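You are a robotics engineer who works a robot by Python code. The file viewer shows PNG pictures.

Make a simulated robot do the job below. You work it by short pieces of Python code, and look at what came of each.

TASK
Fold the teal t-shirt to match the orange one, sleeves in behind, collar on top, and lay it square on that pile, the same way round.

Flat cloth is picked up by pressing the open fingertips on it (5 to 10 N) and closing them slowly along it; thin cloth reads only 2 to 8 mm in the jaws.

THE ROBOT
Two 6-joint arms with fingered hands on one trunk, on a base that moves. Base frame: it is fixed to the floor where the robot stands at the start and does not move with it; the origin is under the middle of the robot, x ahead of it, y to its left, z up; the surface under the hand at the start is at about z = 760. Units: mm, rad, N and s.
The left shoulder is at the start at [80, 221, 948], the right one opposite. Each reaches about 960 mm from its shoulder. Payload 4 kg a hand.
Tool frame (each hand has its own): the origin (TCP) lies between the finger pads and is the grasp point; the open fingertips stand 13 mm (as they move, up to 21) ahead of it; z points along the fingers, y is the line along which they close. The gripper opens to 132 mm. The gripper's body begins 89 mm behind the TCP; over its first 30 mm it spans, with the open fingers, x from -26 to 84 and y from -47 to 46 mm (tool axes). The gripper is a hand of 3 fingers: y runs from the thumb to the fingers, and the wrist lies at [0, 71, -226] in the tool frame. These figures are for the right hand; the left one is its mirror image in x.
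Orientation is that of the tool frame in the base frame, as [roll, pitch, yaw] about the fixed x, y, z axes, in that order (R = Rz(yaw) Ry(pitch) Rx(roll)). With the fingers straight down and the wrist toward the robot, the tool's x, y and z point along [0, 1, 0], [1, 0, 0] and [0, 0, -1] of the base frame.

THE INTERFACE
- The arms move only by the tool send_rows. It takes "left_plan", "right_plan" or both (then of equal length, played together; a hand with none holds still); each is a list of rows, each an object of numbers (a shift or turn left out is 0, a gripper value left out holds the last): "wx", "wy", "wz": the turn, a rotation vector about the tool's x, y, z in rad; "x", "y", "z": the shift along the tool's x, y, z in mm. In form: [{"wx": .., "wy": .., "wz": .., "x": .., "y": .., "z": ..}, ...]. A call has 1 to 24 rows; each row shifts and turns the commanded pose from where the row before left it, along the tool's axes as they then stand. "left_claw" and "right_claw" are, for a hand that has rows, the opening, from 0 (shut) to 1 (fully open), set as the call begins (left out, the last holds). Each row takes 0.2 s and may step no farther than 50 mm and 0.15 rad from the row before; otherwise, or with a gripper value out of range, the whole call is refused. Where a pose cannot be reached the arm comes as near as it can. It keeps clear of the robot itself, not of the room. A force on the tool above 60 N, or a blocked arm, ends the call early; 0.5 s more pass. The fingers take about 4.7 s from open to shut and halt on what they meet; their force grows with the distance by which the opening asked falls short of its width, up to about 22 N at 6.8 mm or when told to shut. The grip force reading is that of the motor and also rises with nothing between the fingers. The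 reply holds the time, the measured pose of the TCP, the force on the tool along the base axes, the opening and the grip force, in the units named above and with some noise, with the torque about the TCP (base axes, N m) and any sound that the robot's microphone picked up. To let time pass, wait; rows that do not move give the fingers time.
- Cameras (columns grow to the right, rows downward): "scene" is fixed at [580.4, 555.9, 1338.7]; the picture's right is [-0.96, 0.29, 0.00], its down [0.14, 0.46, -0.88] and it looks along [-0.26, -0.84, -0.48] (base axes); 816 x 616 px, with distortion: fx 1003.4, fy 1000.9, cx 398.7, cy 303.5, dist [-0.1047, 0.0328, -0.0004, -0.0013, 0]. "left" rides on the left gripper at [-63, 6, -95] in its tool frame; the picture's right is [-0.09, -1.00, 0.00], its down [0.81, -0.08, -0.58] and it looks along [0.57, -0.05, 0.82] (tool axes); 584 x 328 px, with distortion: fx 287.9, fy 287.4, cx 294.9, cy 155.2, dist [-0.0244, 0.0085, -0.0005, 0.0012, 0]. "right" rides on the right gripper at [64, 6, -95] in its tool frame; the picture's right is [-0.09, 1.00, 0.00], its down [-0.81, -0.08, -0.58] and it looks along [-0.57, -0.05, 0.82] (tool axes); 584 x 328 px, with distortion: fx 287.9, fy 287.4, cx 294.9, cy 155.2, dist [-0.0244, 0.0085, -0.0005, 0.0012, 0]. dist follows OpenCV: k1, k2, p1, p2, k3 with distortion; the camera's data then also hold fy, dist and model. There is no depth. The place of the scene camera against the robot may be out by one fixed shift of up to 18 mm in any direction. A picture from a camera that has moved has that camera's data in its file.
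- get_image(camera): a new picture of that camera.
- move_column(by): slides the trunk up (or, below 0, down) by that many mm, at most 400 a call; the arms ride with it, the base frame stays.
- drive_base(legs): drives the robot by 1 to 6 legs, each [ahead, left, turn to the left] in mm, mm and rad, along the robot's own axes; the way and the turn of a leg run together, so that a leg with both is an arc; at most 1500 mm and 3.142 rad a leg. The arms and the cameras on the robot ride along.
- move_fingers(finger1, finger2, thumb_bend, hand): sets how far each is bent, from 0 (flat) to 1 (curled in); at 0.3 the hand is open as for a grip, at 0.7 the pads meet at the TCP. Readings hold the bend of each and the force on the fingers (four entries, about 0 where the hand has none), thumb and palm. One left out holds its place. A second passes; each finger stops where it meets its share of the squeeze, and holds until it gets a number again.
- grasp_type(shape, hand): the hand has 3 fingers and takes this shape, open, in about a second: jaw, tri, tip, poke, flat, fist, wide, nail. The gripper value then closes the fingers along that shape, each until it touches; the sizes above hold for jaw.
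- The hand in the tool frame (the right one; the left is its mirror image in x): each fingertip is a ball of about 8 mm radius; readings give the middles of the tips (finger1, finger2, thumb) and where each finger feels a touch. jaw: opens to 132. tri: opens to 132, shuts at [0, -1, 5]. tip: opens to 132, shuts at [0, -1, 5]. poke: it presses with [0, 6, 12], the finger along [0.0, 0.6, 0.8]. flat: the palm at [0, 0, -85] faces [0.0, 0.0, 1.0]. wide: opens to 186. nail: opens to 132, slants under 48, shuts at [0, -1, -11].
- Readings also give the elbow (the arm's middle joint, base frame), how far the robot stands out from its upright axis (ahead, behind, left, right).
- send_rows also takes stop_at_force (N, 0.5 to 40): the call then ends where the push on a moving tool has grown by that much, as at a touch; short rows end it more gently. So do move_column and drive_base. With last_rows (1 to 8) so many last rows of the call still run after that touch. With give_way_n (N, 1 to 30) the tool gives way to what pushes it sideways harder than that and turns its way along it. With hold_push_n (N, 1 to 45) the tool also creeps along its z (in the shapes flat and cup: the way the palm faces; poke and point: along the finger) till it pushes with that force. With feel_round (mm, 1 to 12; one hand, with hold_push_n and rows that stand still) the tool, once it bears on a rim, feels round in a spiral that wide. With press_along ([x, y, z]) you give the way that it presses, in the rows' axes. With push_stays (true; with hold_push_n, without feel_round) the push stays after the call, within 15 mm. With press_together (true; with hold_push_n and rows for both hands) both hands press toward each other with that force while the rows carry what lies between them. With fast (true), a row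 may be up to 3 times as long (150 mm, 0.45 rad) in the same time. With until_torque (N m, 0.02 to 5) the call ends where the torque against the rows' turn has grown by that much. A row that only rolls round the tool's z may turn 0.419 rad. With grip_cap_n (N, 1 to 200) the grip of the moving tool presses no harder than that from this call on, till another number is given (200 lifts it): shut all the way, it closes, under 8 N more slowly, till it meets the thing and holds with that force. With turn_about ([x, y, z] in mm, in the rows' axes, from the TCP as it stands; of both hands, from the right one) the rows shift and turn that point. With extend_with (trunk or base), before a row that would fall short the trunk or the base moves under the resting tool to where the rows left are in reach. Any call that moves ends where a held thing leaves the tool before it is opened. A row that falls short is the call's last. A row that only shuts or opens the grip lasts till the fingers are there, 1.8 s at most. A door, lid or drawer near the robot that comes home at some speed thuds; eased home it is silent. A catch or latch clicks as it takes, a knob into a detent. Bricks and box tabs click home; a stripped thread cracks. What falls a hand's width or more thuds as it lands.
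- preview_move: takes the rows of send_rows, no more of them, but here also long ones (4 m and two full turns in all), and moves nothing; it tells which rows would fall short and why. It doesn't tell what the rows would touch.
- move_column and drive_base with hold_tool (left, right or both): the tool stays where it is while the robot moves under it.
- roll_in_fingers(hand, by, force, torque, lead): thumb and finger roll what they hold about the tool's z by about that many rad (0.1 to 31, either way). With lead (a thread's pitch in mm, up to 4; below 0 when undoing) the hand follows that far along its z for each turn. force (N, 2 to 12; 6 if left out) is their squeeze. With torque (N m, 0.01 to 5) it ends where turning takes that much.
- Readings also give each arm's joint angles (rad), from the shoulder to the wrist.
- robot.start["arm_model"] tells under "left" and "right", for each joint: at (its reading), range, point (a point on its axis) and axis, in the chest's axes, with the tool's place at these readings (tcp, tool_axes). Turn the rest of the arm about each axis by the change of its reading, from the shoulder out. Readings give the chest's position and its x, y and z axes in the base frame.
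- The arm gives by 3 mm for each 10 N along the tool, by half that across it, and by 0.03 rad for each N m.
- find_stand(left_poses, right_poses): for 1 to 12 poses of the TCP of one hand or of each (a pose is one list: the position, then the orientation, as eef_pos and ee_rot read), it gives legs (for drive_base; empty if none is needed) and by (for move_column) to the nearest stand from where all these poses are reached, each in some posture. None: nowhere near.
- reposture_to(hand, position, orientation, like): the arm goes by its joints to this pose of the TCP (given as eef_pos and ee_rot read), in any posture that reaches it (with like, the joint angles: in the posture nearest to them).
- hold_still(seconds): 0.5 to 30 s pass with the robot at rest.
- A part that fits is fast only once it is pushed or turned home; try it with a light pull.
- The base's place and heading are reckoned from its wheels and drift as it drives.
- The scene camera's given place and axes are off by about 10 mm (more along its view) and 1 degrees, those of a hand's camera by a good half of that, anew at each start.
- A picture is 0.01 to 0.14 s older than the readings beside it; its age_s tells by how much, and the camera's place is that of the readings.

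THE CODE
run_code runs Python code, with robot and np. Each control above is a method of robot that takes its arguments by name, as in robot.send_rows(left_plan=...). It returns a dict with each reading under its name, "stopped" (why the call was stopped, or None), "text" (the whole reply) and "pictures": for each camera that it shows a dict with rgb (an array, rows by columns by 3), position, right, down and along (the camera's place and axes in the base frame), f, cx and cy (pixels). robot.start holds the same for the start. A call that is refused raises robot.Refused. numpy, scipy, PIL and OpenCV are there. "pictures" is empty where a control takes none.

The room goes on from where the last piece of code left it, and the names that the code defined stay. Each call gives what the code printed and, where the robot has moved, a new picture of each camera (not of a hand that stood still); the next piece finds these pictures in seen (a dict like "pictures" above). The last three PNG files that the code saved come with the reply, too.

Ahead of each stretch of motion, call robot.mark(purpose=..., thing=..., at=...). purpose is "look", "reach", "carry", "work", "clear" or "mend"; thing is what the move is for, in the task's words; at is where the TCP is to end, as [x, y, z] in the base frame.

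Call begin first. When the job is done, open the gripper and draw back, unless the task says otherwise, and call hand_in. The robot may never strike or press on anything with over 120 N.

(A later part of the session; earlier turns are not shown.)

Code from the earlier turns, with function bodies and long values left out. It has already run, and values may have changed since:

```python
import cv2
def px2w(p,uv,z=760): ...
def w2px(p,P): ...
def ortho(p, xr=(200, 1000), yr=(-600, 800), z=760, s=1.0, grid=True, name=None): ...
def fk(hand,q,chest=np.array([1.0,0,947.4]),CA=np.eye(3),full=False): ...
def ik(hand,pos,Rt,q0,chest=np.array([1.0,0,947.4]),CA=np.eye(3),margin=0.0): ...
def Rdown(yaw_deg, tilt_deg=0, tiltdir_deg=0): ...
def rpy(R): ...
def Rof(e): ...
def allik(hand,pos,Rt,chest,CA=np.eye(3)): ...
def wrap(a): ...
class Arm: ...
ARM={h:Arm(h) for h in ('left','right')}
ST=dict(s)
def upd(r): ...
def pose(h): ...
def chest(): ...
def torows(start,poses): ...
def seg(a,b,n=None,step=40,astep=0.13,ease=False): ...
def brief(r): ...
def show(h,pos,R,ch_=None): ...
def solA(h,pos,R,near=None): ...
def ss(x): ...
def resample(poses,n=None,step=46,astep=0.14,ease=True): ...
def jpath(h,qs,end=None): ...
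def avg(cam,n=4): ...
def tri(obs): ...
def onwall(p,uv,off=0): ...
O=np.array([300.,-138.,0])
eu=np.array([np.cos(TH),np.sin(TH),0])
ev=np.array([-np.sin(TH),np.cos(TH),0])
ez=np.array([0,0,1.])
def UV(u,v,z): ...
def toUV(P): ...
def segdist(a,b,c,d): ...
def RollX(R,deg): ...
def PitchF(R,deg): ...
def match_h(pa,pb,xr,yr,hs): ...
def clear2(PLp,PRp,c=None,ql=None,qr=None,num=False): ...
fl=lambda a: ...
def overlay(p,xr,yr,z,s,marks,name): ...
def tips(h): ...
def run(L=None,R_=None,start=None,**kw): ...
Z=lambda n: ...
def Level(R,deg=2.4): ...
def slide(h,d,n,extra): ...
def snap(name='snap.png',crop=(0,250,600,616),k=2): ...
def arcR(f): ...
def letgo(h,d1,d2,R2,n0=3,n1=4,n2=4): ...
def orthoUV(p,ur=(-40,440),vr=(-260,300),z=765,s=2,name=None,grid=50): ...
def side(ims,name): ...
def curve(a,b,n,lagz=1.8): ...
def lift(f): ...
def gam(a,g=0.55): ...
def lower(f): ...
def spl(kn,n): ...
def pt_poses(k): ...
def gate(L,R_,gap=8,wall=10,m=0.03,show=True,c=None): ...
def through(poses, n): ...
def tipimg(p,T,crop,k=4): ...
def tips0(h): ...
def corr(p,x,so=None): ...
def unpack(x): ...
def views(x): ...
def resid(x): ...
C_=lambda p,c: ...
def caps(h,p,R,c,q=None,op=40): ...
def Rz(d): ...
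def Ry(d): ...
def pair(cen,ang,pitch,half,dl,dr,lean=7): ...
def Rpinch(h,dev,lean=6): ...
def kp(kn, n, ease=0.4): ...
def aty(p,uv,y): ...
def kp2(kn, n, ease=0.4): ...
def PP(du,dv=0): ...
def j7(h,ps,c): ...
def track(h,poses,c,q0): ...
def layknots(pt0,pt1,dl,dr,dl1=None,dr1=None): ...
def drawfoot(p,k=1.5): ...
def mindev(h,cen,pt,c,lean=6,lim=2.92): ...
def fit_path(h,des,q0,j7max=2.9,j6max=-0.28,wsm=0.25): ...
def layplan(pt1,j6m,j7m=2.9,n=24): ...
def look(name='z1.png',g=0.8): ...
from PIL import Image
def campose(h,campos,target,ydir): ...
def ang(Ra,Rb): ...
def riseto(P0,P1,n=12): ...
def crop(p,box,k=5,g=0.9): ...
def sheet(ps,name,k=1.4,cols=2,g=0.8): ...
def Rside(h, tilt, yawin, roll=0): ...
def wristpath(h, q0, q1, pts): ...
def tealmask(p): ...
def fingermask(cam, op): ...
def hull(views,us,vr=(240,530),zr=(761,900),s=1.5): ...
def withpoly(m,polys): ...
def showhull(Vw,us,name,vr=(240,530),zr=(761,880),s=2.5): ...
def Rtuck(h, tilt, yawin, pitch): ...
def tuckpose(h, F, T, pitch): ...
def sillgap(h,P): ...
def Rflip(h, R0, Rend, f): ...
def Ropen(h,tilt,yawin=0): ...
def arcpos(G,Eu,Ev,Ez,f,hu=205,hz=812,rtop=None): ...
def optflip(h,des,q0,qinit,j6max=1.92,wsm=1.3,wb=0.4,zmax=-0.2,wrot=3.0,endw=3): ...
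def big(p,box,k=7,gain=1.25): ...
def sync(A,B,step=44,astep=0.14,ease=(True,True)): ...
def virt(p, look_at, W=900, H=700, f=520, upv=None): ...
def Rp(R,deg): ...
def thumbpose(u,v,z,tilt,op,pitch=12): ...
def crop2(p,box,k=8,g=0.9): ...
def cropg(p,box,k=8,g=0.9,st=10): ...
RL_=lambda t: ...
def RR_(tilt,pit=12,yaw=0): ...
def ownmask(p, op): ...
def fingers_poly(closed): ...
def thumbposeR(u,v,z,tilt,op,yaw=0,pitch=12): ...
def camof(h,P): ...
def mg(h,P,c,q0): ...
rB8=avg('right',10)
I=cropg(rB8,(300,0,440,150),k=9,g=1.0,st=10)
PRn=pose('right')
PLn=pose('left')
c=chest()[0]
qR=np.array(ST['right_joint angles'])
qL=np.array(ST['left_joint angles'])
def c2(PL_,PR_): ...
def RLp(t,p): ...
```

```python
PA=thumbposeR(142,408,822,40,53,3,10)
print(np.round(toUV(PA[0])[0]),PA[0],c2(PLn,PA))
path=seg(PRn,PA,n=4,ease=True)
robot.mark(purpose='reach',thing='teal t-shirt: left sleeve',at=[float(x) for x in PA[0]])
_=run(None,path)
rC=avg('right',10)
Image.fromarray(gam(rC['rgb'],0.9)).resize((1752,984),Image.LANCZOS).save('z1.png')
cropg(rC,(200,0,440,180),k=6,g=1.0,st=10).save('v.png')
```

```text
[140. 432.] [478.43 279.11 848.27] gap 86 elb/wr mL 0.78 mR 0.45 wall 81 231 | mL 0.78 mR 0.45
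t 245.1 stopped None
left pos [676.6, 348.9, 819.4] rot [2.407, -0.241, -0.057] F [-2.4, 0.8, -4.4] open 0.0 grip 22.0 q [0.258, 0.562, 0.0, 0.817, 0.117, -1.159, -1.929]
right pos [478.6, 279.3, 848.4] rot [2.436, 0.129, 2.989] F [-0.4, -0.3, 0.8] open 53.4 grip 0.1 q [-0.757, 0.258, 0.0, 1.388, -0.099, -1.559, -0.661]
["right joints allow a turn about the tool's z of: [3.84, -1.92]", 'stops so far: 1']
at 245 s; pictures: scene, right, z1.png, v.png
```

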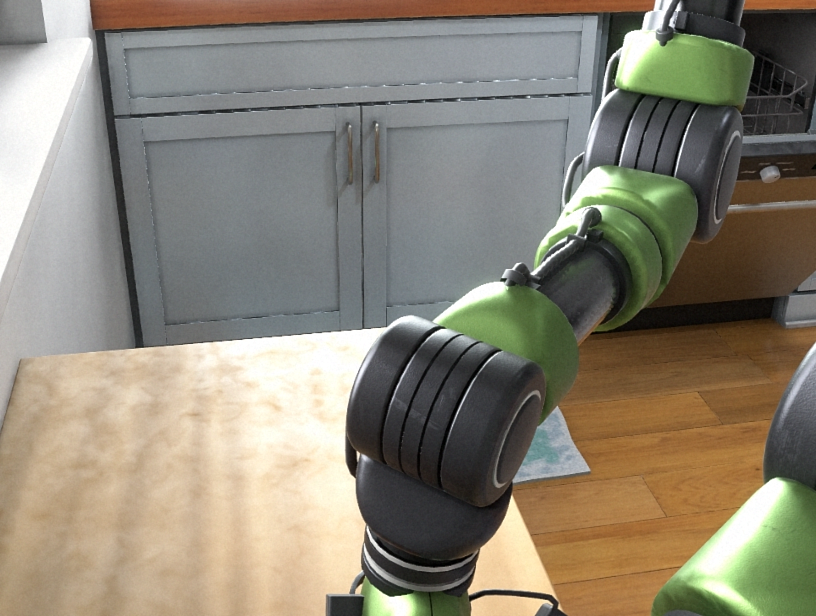

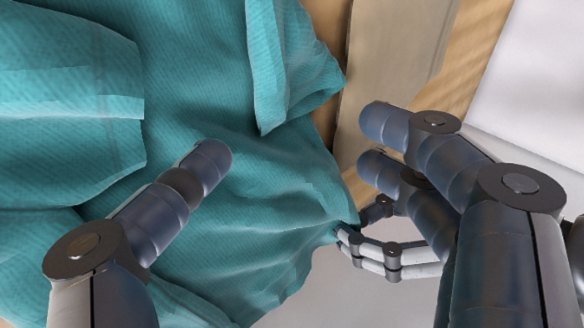

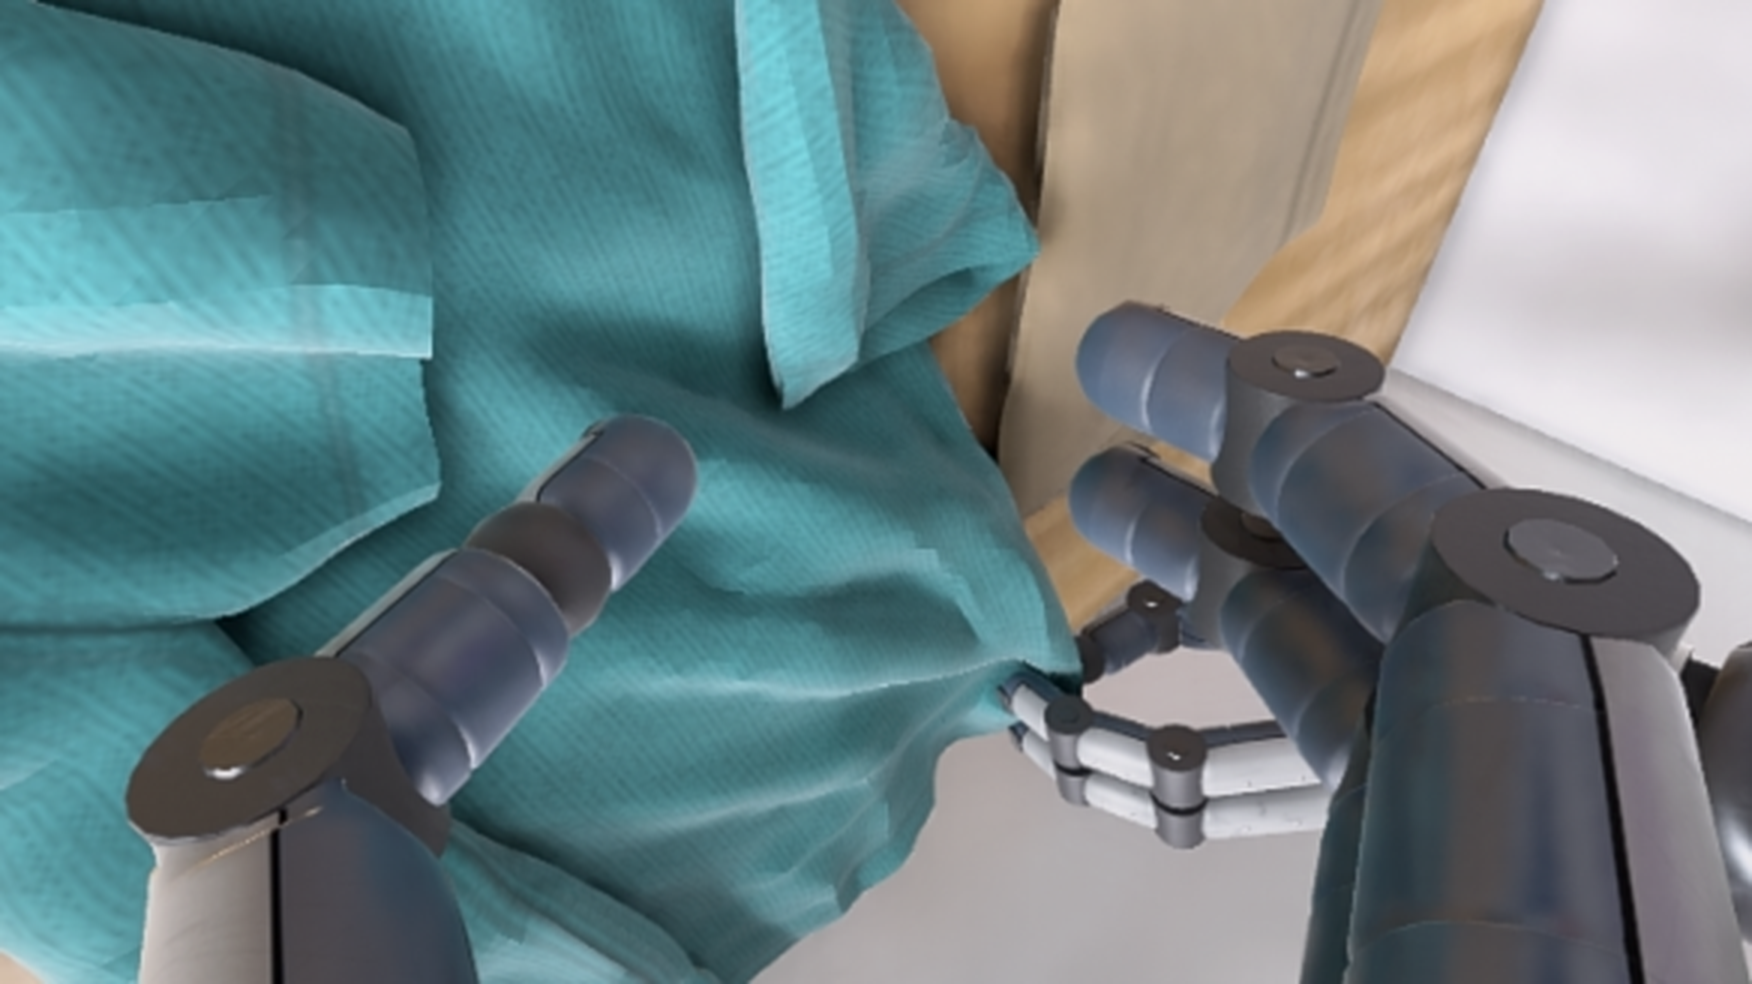

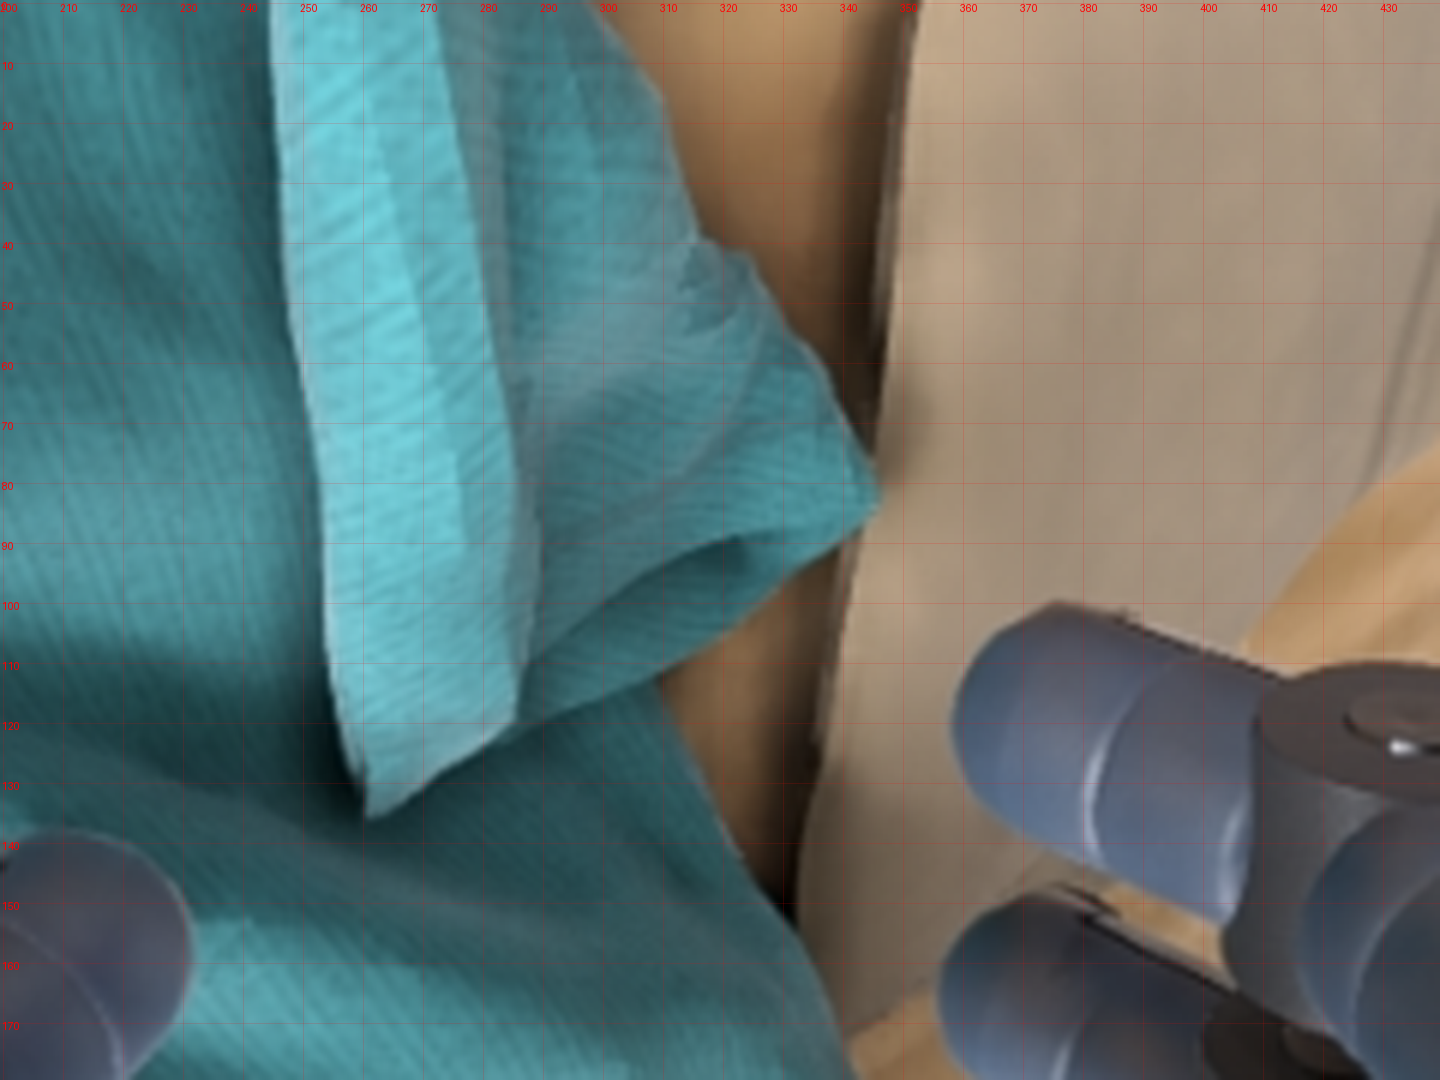

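```python
print('baseline',np.array(rC['position'])-np.array(rB8['position']))
for nm,(a,b) in dict(tip=((328.5,120.5),(261,135.5)),tip2=((351,111.5),(285,119)),under=((411.5,92),(345.5,84)),notch=((391.5,48),(316,39)),rs1=((255.3,66),(143.5,98.5)),rs2=((250,81.5),(143.5,118.5)),rs3=((240.5,118),(146,164)),beige=((436,10),(None))).items():
    if b is None: continue
    X,e=tri([(rB8,np.array(a,float)),(rC,np.array(b,float))]); print(nm,np.round(toUV(X)[0],1),round(X[2],1),e)
# plane-sweep heights
def sweep(pa,pb,us,vs,zs=np.arange(760,825,1.0),hw=9):
    ga=cv2.GaussianBlur(pa['rgb'].astype(np.float32).mean(2),(0,0),0.8); gb=cv2.GaussianBlur(pb['rgb'].astype(np.float32).mean(2),(0,0),0.8)
    out=np.zeros((len(us),len(vs),2))
    d=np.arange(-hw,hw+0.1,0.75); DU,DV=np.meshgrid(d,d,indexing='ij')
    for i,u in enumerate(us):
        for j,v in enumerate(vs):
            sc=[]
            for z in zs:
                Pw=O+(u+DU).reshape(-1,1)*eu+(v+DV).reshape(-1,1)*ev+z*ez
                A=[]
                for p,g in ((pa,ga),(pb,gb)):
                    uv=w2px(p,Pw).astype(np.float32)
                    x=cv2.remap(g,uv[:,0].reshape(DU.shape),uv[:,1].reshape(DU.shape),cv2.INTER_LINEAR)
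                    x=x-cv2.GaussianBlur(x,(0,0),5); A.append(x/(np.linalg.norm(x)+1e-6))
                sc.append((A[0]*A[1]).sum())
            k=int(np.argmax(sc)); out[i,j]=zs[k],sc[k]
    return out
us=[185,170,155,140,125,110]; vs=[400,415,430,445,460,475,490,505]
H=sweep(rB8,rC,us,vs)
print('    ',vs)
for i,u in enumerate(us): print(u,['%d(%.2f)'%(H[i,j,0],H[i,j,1]) for j in range(len(vs))])
```

```text
baseline [  9.5  26.4 -34.1]
tip [182.8 454.1] 783.6 [array([-0.1, -0. ]), array([0.2, 0. ])]
tip2 [180.5 475.3] 783.1 [array([-0.,  0.]), array([ 0., -0.])]
under [170.8 527.2] 791.9 [array([-0.5,  0.2]), array([ 0.5, -0.3])]
notch [130.8 500.1] 788.6 [array([ 0.1, -0. ]), array([-0.1,  0. ])]
rs1 [121.5 395.2] 797.4 [array([0.2, 0.3]), array([-0.4, -0.4])]
rs2 [132.4 392.3] 792.5 [array([0.2, 0.3]), array([-0.5, -0.3])]
rs3 [159.6 384.4] 786.1 [array([0.2, 0.2]), array([-0.4, -0.2])]
     [400, 415, 430, 445, 460, 475, 490, 505]
185 ['815(0.66)', '809(0.61)', '801(0.88)', '787(0.93)', '760(0.96)', '781(0.93)', '760(0.83)', '772(0.81)']
170 ['768(0.90)', '762(0.75)', '760(0.70)', '775(0.96)', '771(0.98)', '787(0.94)', '777(0.95)', '776(0.98)']
155 ['777(0.97)', '777(0.96)', '770(0.97)', '770(0.97)', '771(0.98)', '791(0.96)', '778(0.98)', '783(0.97)']
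140 ['791(0.88)', '773(0.96)', '773(0.97)', '780(0.96)', '774(0.98)', '794(0.98)', '786(0.96)', '789(0.94)']
125 ['794(0.92)', '774(0.81)', '775(0.91)', '775(0.96)', '771(0.98)', '795(0.98)', '774(0.95)', '788(0.97)']
110 ['781(0.84)', '779(0.90)', '771(0.93)', '780(0.95)', '810(0.97)', '817(0.82)', '804(0.17)', '823(0.32)']
at 245 s; pictures: none, as the robot has not moved
```

```python
PRn=pose('right'); PLn=pose('left'); c=chest()[0]
qR=np.array(ST['right_joint angles']); qL=np.array(ST['left_joint angles'])
for tl,pl in ((42,14),(55,14),(65,14),(60,24)):
  for tilt,yaw,pit in ((15,5,8),(20,5,8),(25,5,8),(20,15,4),(20,5,16)):
    P=thumbposeR(152,452,779,tilt,22,yaw,pit)
    print('L',tl,pl,'R',tilt,yaw,pit,c2((PLn[0],RLp(tl,pl)),P))
```

```text
L 42 14 R 15 5 8 gap -17 elb/wr mL 0.78 mR 0.34 wall 81 252 | mL 0.78 mR 0.34
L 42 14 R 20 5 8 gap -2 elb/wr mL 0.78 mR 0.50 wall 81 251 | mL 0.78 mR 0.50
L 42 14 R 25 5 8 gap 14 elb/wr mL 0.78 mR 0.52 wall 81 249 | mL 0.78 mR 0.52
L 42 14 R 20 15 4 gap 7 elb/wr mL 0.78 mR 0.54 wall 81 238 | mL 0.78 mR 0.54
L 42 14 R 20 5 16 gap -11 elb/wr mL 0.78 mR 0.50 wall 81 269 | mL 0.78 mR 0.50
L 55 14 R 15 5 8 ('unreach', True, False)
L 55 14 R 20 5 8 ('unreach', True, False)
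L 55 14 R 25 5 8 ('unreach', True, False)
L 55 14 R 20 15 4 ('unreach', True, False)
L 55 14 R 20 5 16 ('unreach', True, False)
L 65 14 R 15 5 8 ('unreach', True, False)
L 65 14 R 20 5 8 ('unreach', True, False)
L 65 14 R 25 5 8 ('unreach', True, False)
L 65 14 R 20 15 4 ('unreach', True, False)
L 65 14 R 20 5 16 ('unreach', True, False)
L 60 24 R 15 5 8 ('unreach', True, False)
L 60 24 R 20 5 8 ('unreach', True, False)
L 60 24 R 25 5 8 ('unreach', True, False)
L 60 24 R 20 15 4 ('unreach', True, False)
L 60 24 R 20 5 16 ('unreach', True, False)
at 245 s; pictures: none, as the robot has not moved
```

```python
Sp=thumbposeR(150,446,778,30,36,8,5)
mid=thumbposeR(147,432,792,35,44,5,7)
path=through([PRn,mid,Sp],5)+[Sp]
print(c2(PLn,Sp))
pv=robot.preview_move(right_plan=torows(PRn,path))['text']; print(pv[:300])
assert pv.startswith('every row')
robot.mark(purpose='reach',thing='teal t-shirt: left sleeve',at=[float(x) for x in Sp[0]])
_=run(None,path,right_claw=36/132)
print([ (np.round(toUV(t)[0]),round(t[2])) for t in tips('right')])
rD=avg('right',8)
Image.fromarray(gam(rD['rgb'],0.8)).resize((1752,984),Image.LANCZOS).save('z1.png')
```

```text
gap 38 elb/wr mL 0.77 mR 0.54 wall 81 236 | mL 0.77 mR 0.54
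every row is in reach
right fingertips at the last pose, as now bent (base frame): [[475.0, 346.0, 808.0], [499.0, 345.0, 809.0], [490.0, 284.0, 774.0]]
t 246.7 stopped None
left pos [676.9, 349.2, 819.2] rot [2.407, -0.241, -0.057] F [-2.0, 1.4, -4.2] open 0.0 grip 22.0 q [0.258, 0.56, 0.0, 0.82, 0.117, -1.161, -1.929]
right pos [488.6, 313.0, 795.3] rot [2.62, 0.076, -3.133] F [0.0, -0.5, 1.9] open 35.4 grip 0.1 q [-0.805, 0.522, 0.0, 0.874, -0.18, -1.47, -0.74]
["right joints allow a turn about the tool's z of: [3.84, -1.92]", 'stops so far: 1']
[(array([132., 490.]), 803), (array([156., 492.]), 804), (array([151., 445.]), 778)]
at 247 s; pictures: scene, right, z1.png
```

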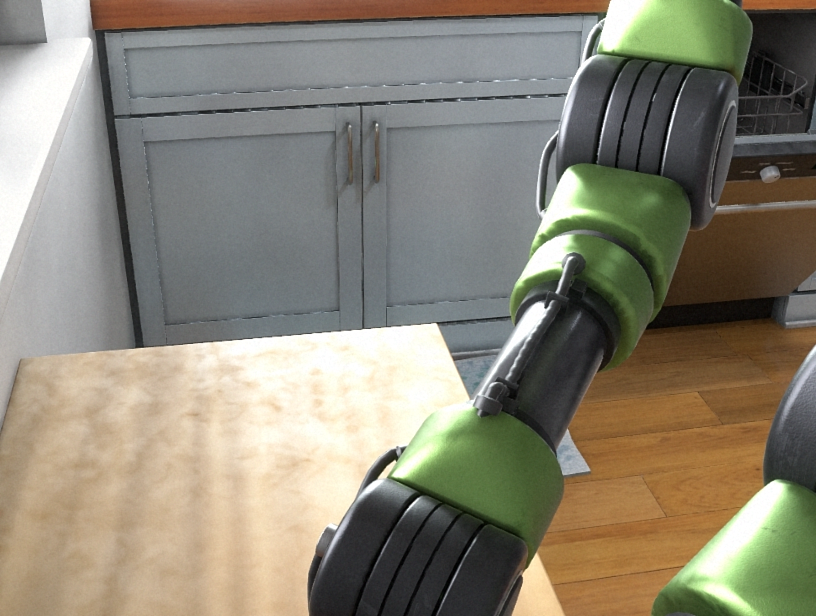

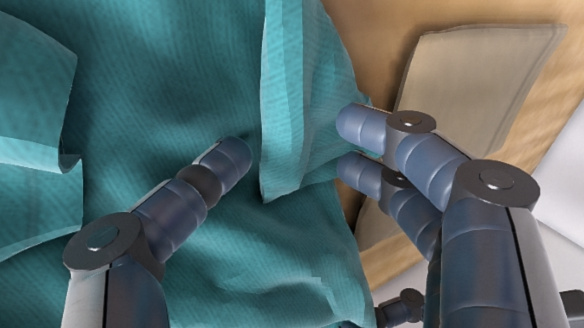

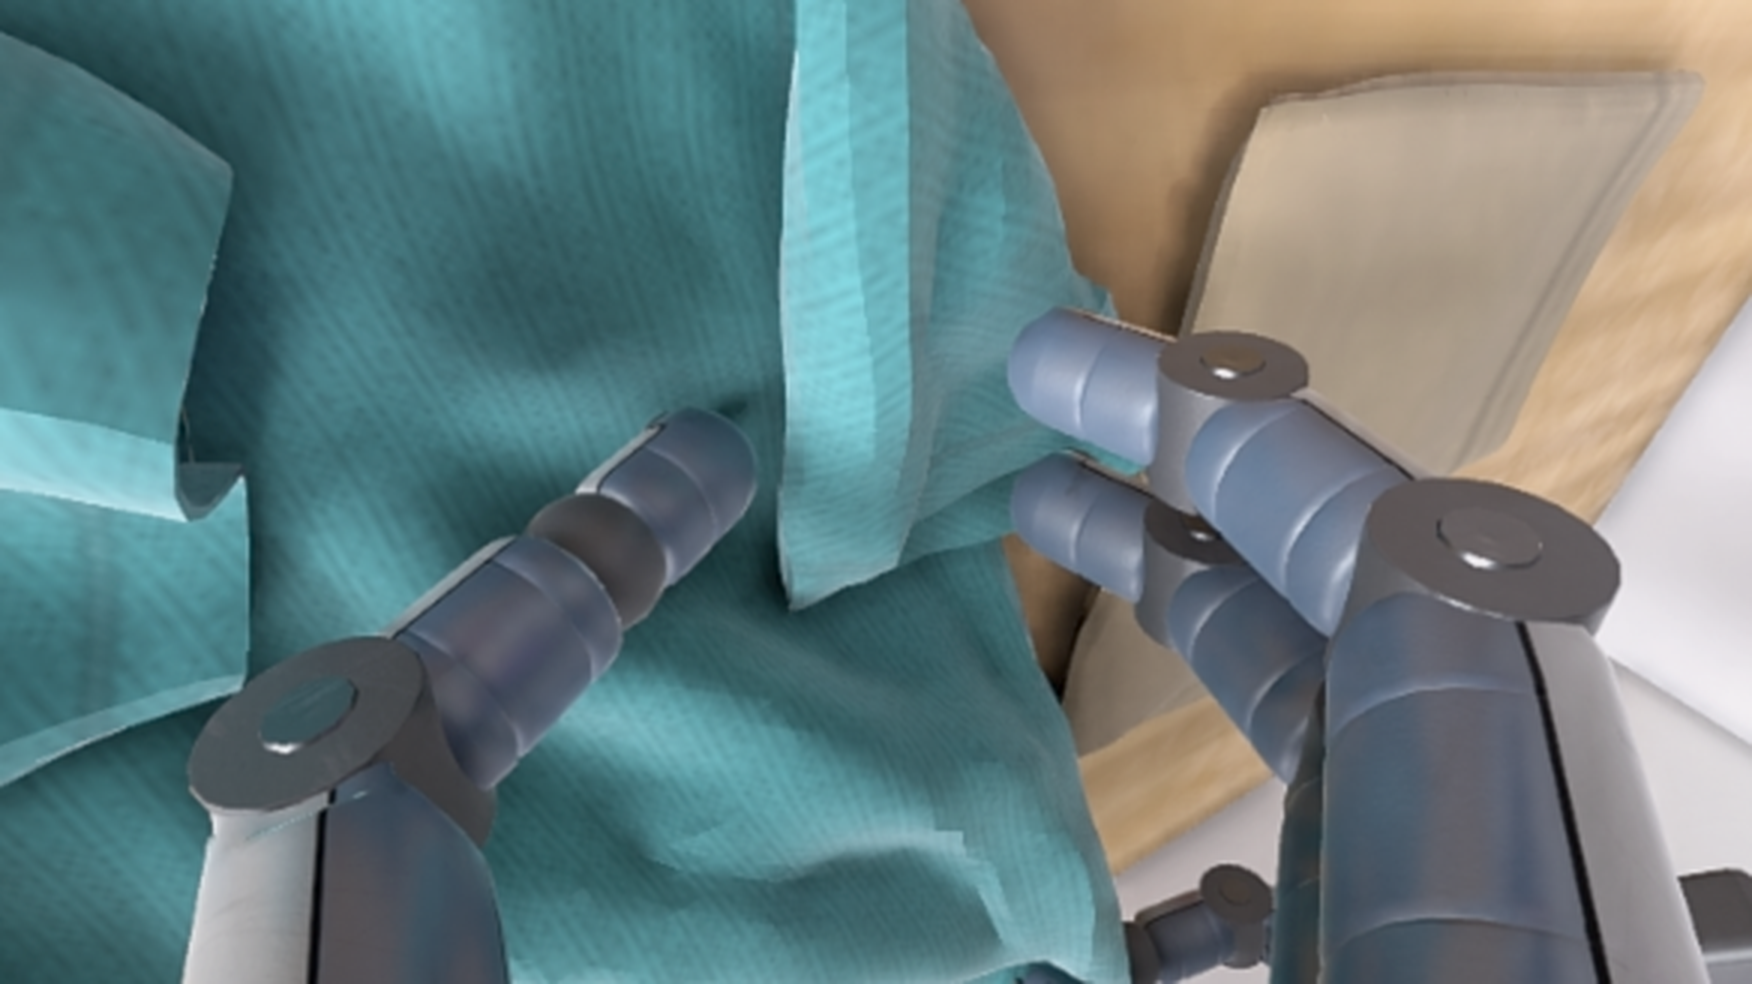

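```python
def edgecurve(p,x0,x1,rows):
    g=cv2.GaussianBlur(p['rgb'].astype(np.float32).mean(2),(0,0),0.7); out=[]
    for y in rows:
        d=np.diff(g[y,x0:x1]); k=int(np.argmax(d)); out.append((x0+k+0.5,y))
    return np.array(out)
eB=edgecurve(rB8,322,348,range(2,112,4)); eC=edgecurve(rC,238,262,range(2,126,4)); eD=edgecurve(rD,255,272,range(10,190,20))
for uv in eD:
    res=[]
    for p,e in ((rB8,eB),(rC,eC)):
        best=min((abs(np.interp(q[1],e[:,1],e[:,0])-q[0]),z) for z in np.arange(765,805,0.5) for q in [w2px(p,px2w(rD,[uv],z)[0])[0]])
        res.append(best[1])
    print(uv,res,np.round(toUV(px2w(rD,[uv],np.mean(res))[0])[0]))
H=sweep(rC,rD,[165,150,135],[450,462,468,474,480,486,492],hw=6)
for i,u in enumerate([165,150,135]): print(u,['%d(%.2f)'%(H[i,j,0],H[i,j,1]) for j in range(7)])
print(np.round(toUV(np.array(rD['position']))),rD['position'])
```

```text
[264.5  10. ] [np.float64(773.0), np.float64(777.5)] [ 99. 463.]
[262.5  30. ] [np.float64(776.5), np.float64(775.0)] [105. 462.]
[261.5  50. ] [np.float64(772.5), np.float64(774.0)] [113. 463.]
[260.5  70. ] [np.float64(771.5), np.float64(773.0)] [121. 462.]
[259.5  90. ] [np.float64(770.5), np.float64(770.0)] [130. 462.]
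[259.5 110. ] [np.float64(772.0), np.float64(773.5)] [138. 461.]
[261.5 130. ] [np.float64(770.0), np.float64(770.0)] [150. 463.]
[261.5 150. ] [np.float64(765.0), np.float64(765.0)] [165. 464.]
[258.5 170. ] [np.float64(769.0), np.float64(769.5)] [173. 460.]
165 ['822(0.84)', '763(0.78)', '790(0.85)', '785(0.84)', '783(0.88)', '781(0.89)', '775(0.88)']
150 ['809(0.21)', '771(0.91)', '769(0.94)', '794(0.82)', '786(0.78)', '784(0.88)', '778(0.91)']
135 ['767(0.71)', '772(0.97)', '784(0.96)', '793(0.95)', '793(0.91)', '784(0.85)', '777(0.83)']
[[ 81. 417.]] [418.3 269.7 875.5]
at 247 s; pictures: none, as the robot has not moved
```

```python
PRn=pose('right'); PLn=pose('left')
tab=[(30,451,778.5,27),(24,455,778.5,25),(19,458,778.5,24),(13,461,778,23),(7,464,778,23),(2,466,778,23),(0,467,778,23),(0,467,778,23),(0,467,778,23),(0,467,778,23)]
path=[thumbposeR(151,v,z,t,op,10,4) for op,v,z,t in tab]
print(c2(PLn,path[-1]))
pv=robot.preview_move(right_plan=torows(PRn,path))['text']; print(pv[:300])
assert pv.startswith('every row')
_=run(None,path,right_claw=0.0)
print(ST['right_fingertips'],[ (np.round(toUV(t)[0]),round(t[2])) for t in tips('right')])
l_,r_=look('z1.png')
```

```text
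gap 15 elb/wr mL 0.77 mR 0.53 wall 80 239 | mL 0.77 mR 0.53
every row is in reach
right fingertips at the last pose, as now bent (base frame): [[477.0, 344.0, 791.0], [501.0, 346.0, 793.0], [493.0, 296.0, 772.0]]
t 249.5 stopped None
left pos [676.7, 349.0, 819.4] rot [2.409, -0.241, -0.057] F [-2.5, 0.6, -4.2] open 0.0 grip 22.1 q [0.258, 0.56, 0.0, 0.82, 0.117, -1.161, -1.929]
right pos [491.3, 319.6, 786.2] rot [2.738, 0.063, -3.086] F [0.4, -0.5, 1.8] open 0.0 grip 21.7 q [-0.838, 0.675, 0.0, 0.592, -0.255, -1.436, -0.721]
["right joints allow a turn about the tool's z of: [0.349, -1.92]", 'stops so far: 1']
[[11.6, 6.0, 7.6], [-11.8, 4.9, 6.0], [0.2, -5.8, 5.0]] [(array([137., 480.]), 781), (array([160., 482.]), 783), (array([150., 470.]), 779)]
at 250 s; pictures: scene, right, z1.png
```

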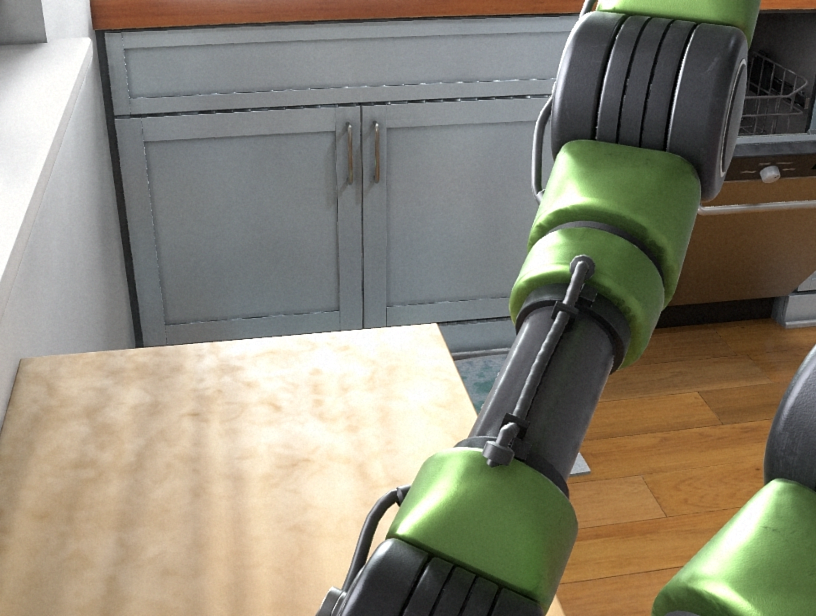

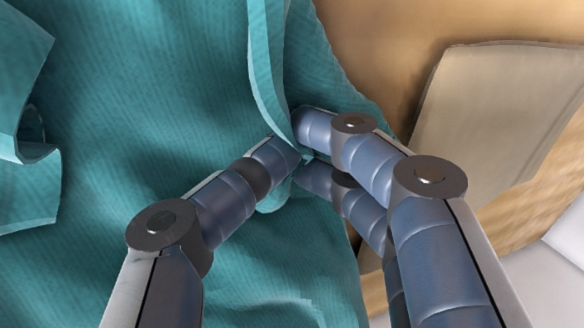

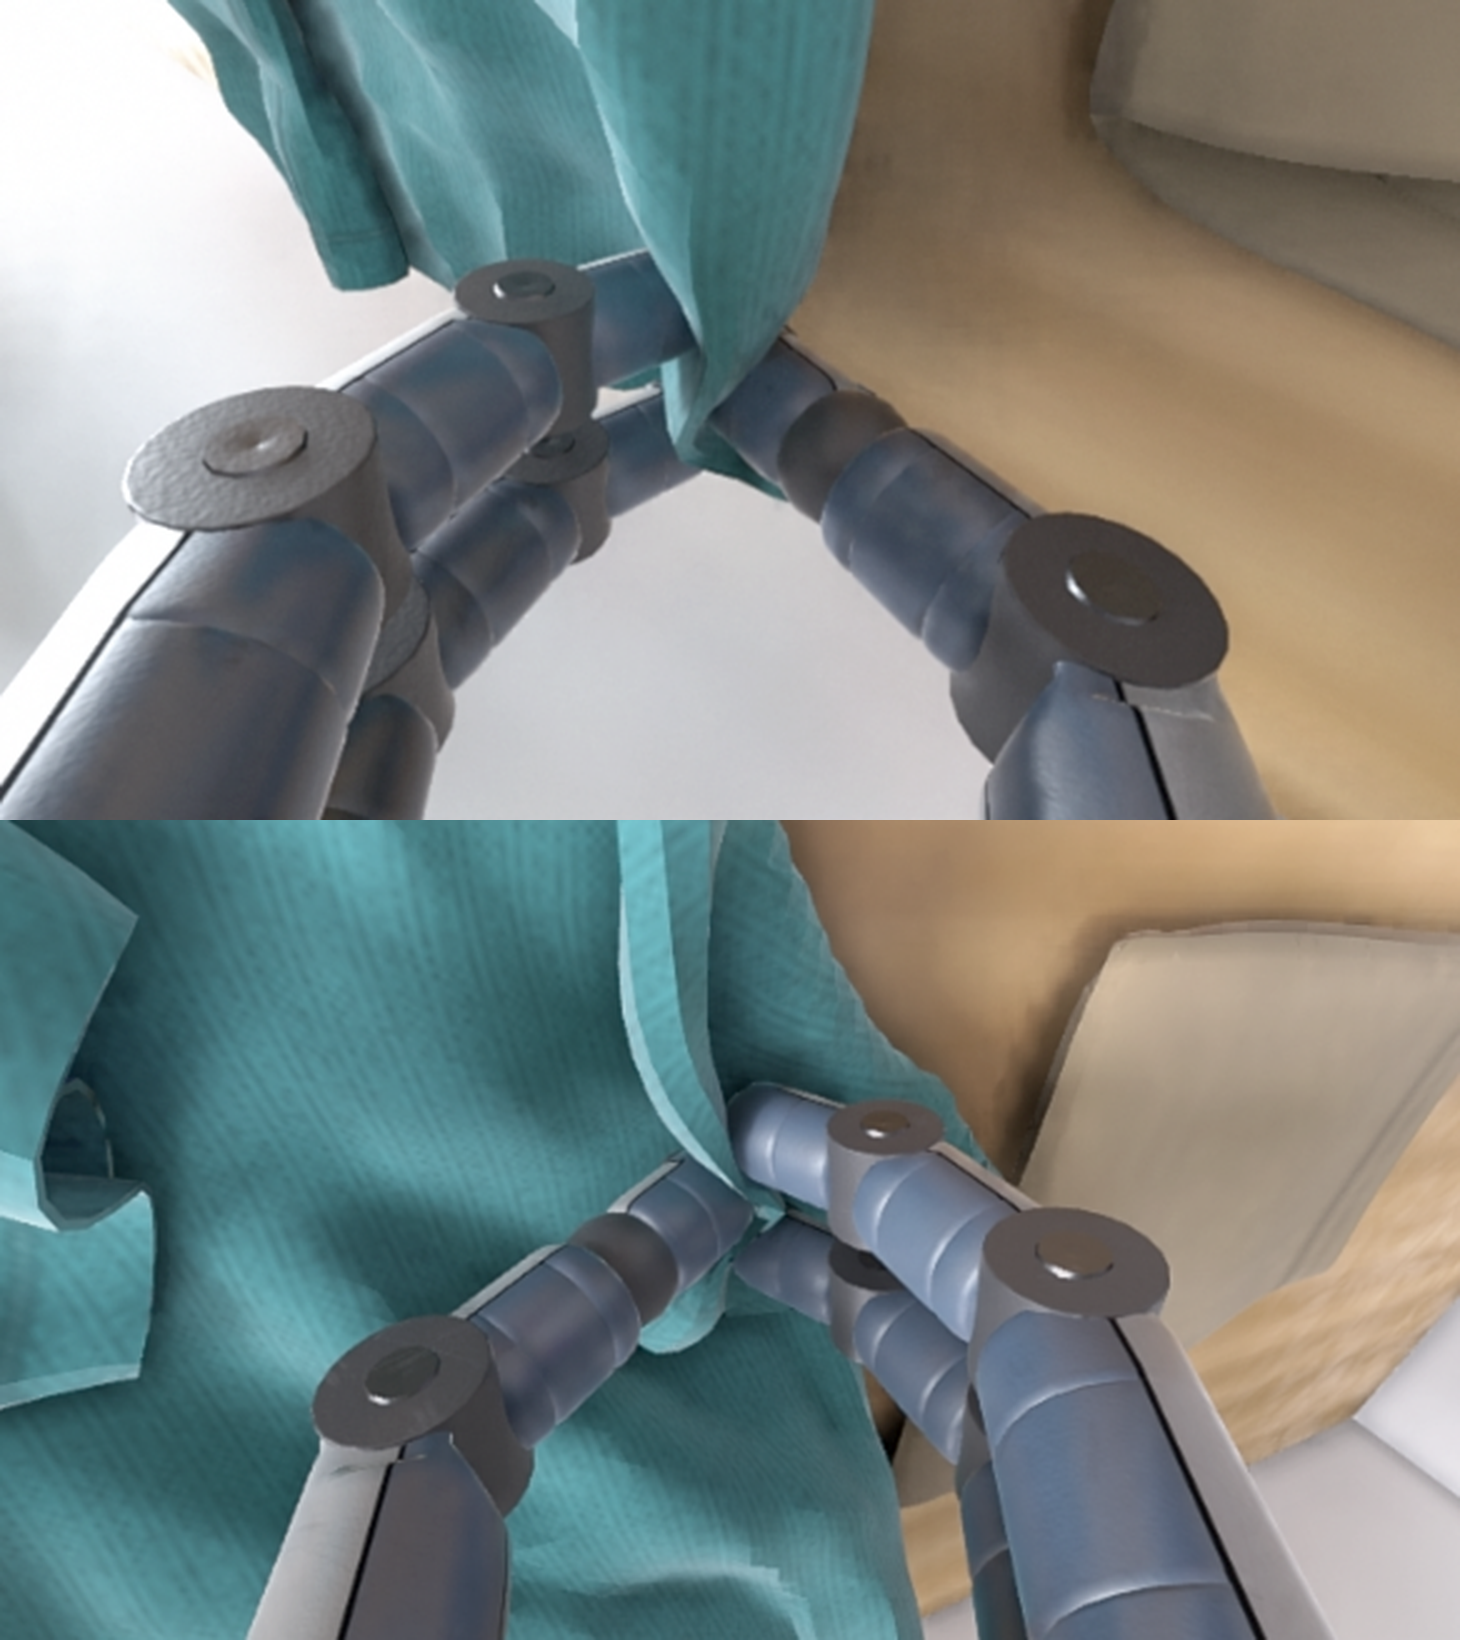

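```python
PRn=pose('right'); PLn=pose('left'); c=chest()[0]
qR=np.array(ST['right_joint angles']); qL=np.array(ST['left_joint angles'])
LT=(UV(331,474,856),RLp(22,17)); LM=(UV(331,504,843),RLp(35,15))
RT=(UV(122,452,880),RR_(60,11,-10)); RM=(UV(136,472,835),RR_(44,8,2))
A=through([PLn,LM,LT],8); B=through([PRn,RM,RT],8)
for a,b in zip(A,B): print(np.round(toUV(a[0])[0]),round(a[0][2]),np.round(toUV(b[0])[0]),round(b[0][2]),round(np.linalg.norm(a[0]-b[0])),c2(a,b))
pv=robot.preview_move(left_plan=torows(PLn,A),right_plan=torows(PRn,B))['text']; print(pv[:300])
assert pv.startswith('every row')
robot.mark(purpose='work',thing='teal t-shirt: fold the left side in',at=[float(x) for x in RT[0]])
_=run(A,B)
l_,r_=look('z1.png')
```

```text
[331. 517.] 826 [146. 473.] 799 192 gap 24 elb/wr mL 0.82 mR 0.54 wall 81 241 | mL 0.82 mR 0.54
[331. 513.] 833 [143. 473.] 811 194 gap 34 elb/wr mL 0.79 mR 0.55 wall 82 238 | mL 0.79 mR 0.55
[331. 509.] 838 [139. 472.] 823 196 gap 42 elb/wr mL 0.77 mR 0.57 wall 83 237 | mL 0.77 mR 0.57
[331. 504.] 843 [136. 472.] 835 198 gap 47 elb/wr mL 0.75 mR 0.60 wall 85 238 | mL 0.75 mR 0.60
[331. 498.] 847 [132. 470.] 847 200 gap 51 elb/wr mL 0.73 mR 0.63 wall 86 240 | mL 0.73 mR 0.63
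[331. 491.] 851 [129. 466.] 858 204 gap 53 elb/wr mL 0.71 mR 0.67 wall 88 243 | mL 0.71 mR 0.67
[331. 483.] 854 [126. 459.] 869 207 gap 53 elb/wr mL 0.70 mR 0.71 wall 89 249 | mL 0.70 mR 0.71
[331. 474.] 856 [122. 452.] 880 212 gap 50 elb/wr mL 0.68 mR 0.75 wall 90 256 | mL 0.68 mR 0.75
every row is in reach
left fingertips at the last pose, as now bent (base frame): [[662.0, 296.0, 850.0], [685.0, 296.0, 857.0], [675.0, 307.0, 850.0]]
right fingertips at the last pose, as now bent (base frame): [[452.0, 312.0, 880.0], [475.0, 306.0, 884.0], [464.0, 302.0, 873.0]]
t 252.8 stopped None
left pos [672.4, 303.6, 856.8] rot [2.752, -0.3, -0.055] F [-3.7, 0.5, -4.3] open 0.0 grip 21.9 q [0.042, 0.368, 0.0, 1.281, -0.286, -1.328, -1.599]
right pos [461.9, 300.4, 880.0] rot [2.096, 0.19, 2.915] F [1.2, 0.8, 1.1] open 0.0 grip 21.8 q [-0.757, 0.098, 0.0, 1.557, 0.042, -1.26, -0.623]
["left joints allow a turn about the tool's z of: [1.047, -4.887]", "right joints allow a turn about the tool's z of: [4.014, -1.745]", 'stops so far: 1']
at 253 s; pictures: scene, right, left, z1.png
```

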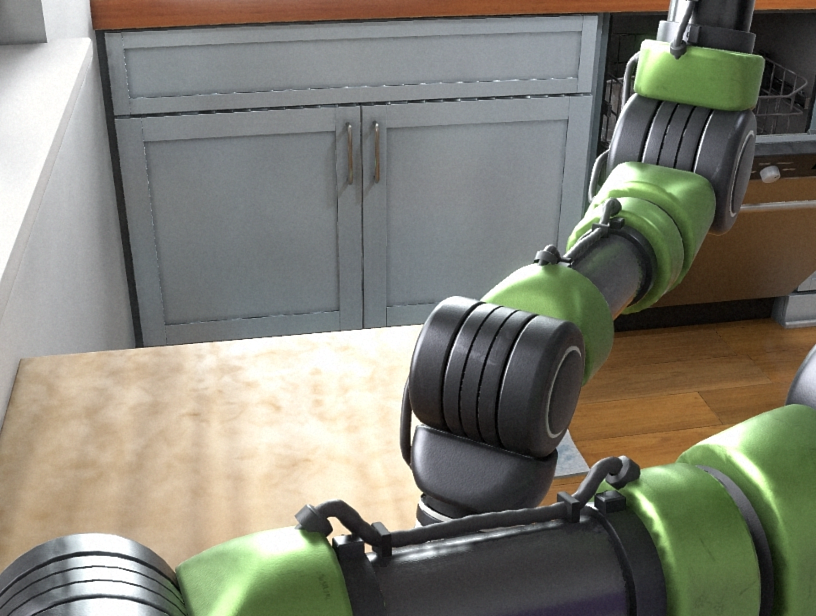

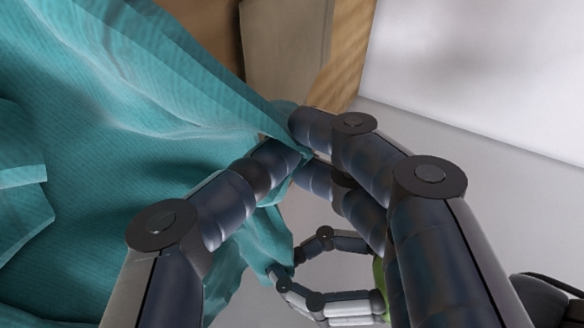

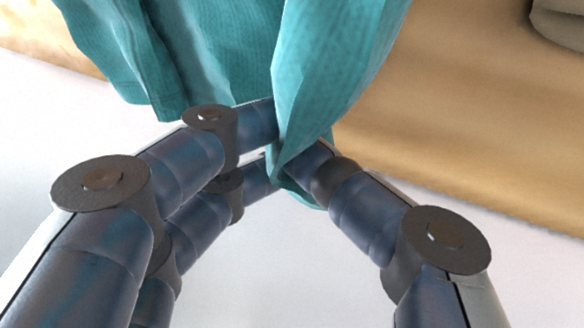

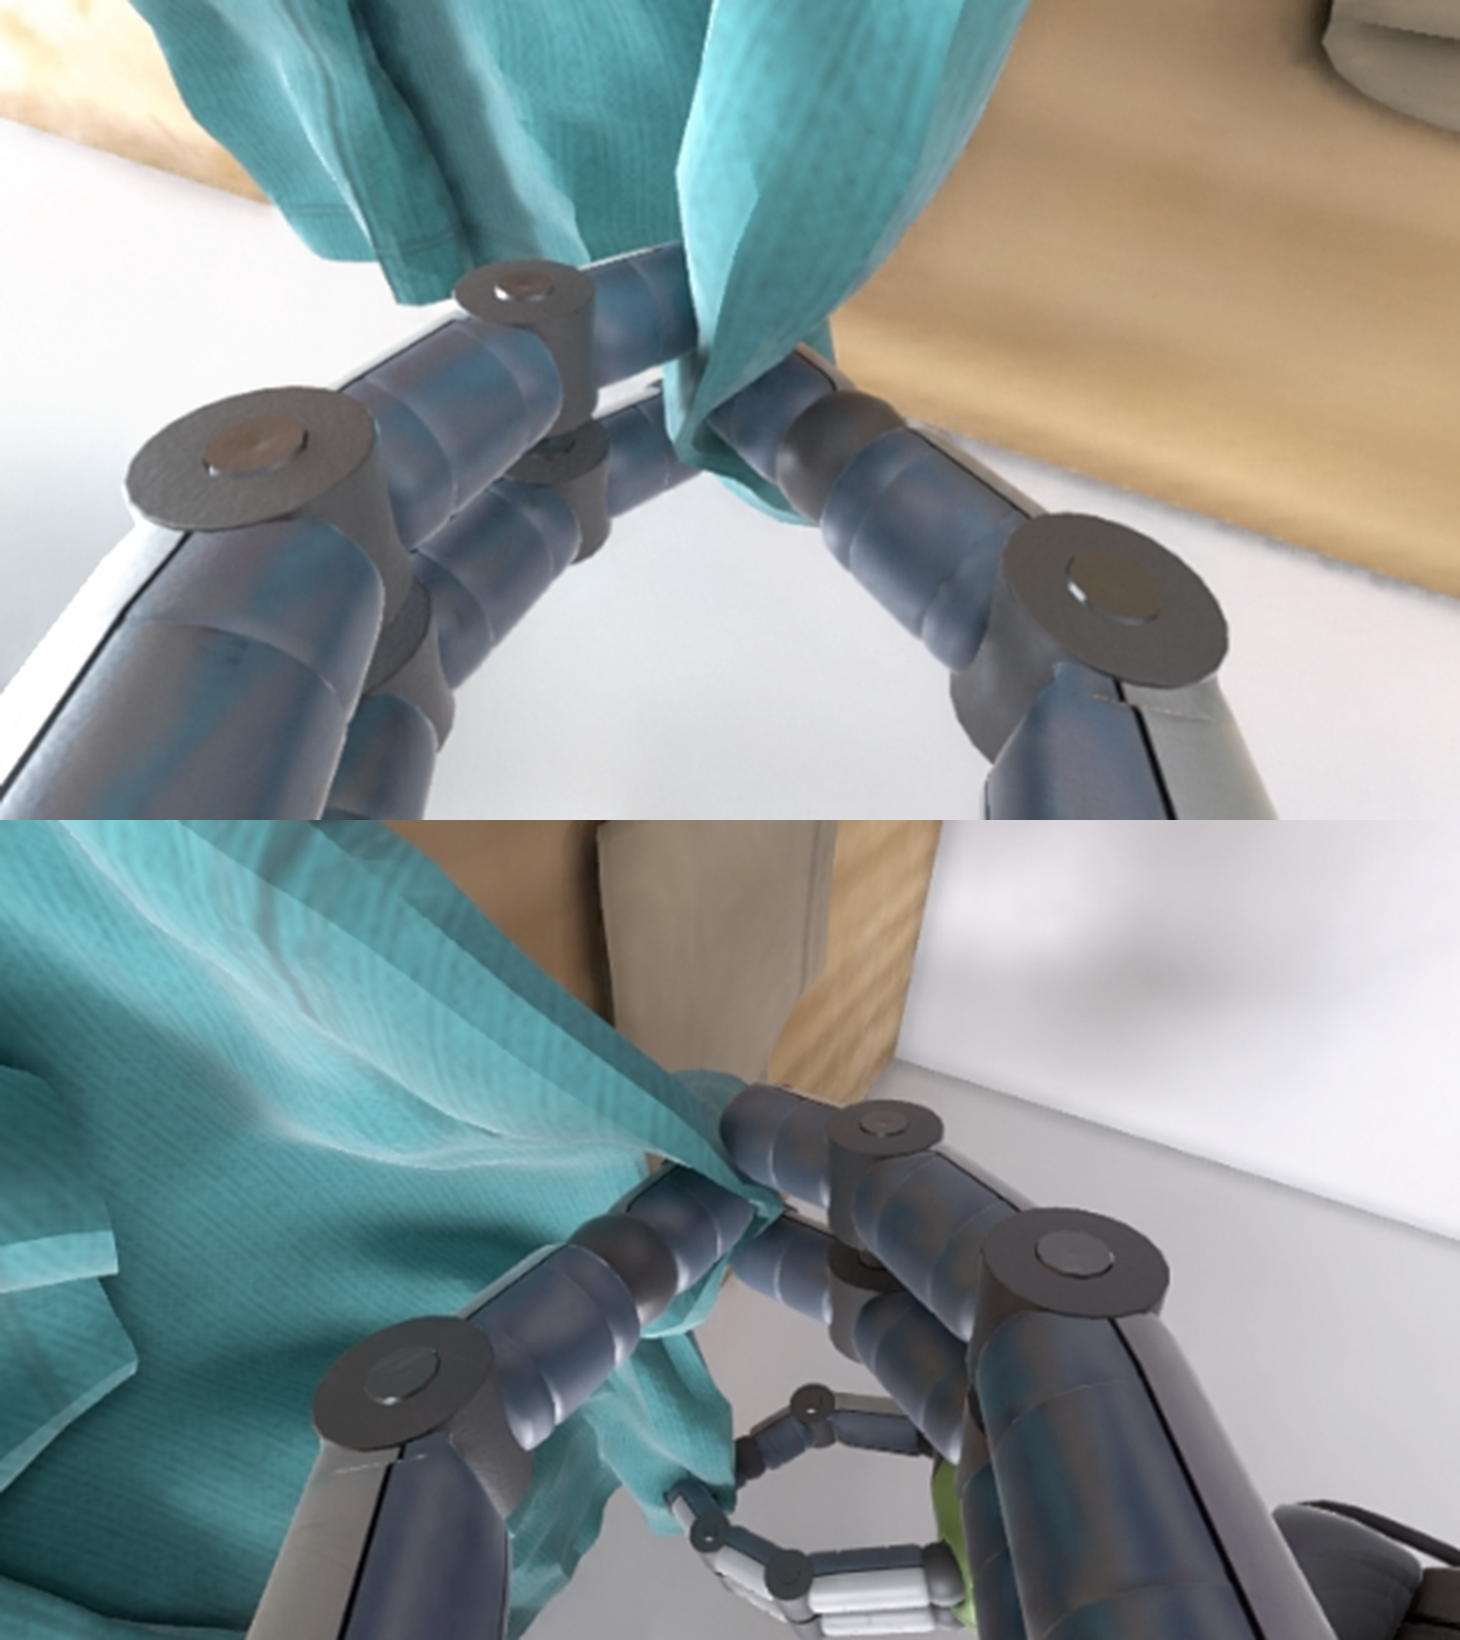

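```python
rE=avg('right',10); lE=avg('left',10)
virt(rE,UV(190,440,820),W=1100,H=1200,f=620).save('v.png')
print(np.round(toUV(np.array(rE['position']))),rE['position'])
print(np.round(toUV(np.array(lE['position']))),lE['position'])
cropg(rE,(180,80,360,300),k=6,g=0.8).save('o1.png')
```

```text
[[ 39. 382.]] [373.  239.  919.6]
[[242. 501.]] [585.9 338.7 923.2]
at 253 s; pictures: v.png, o1.png
```

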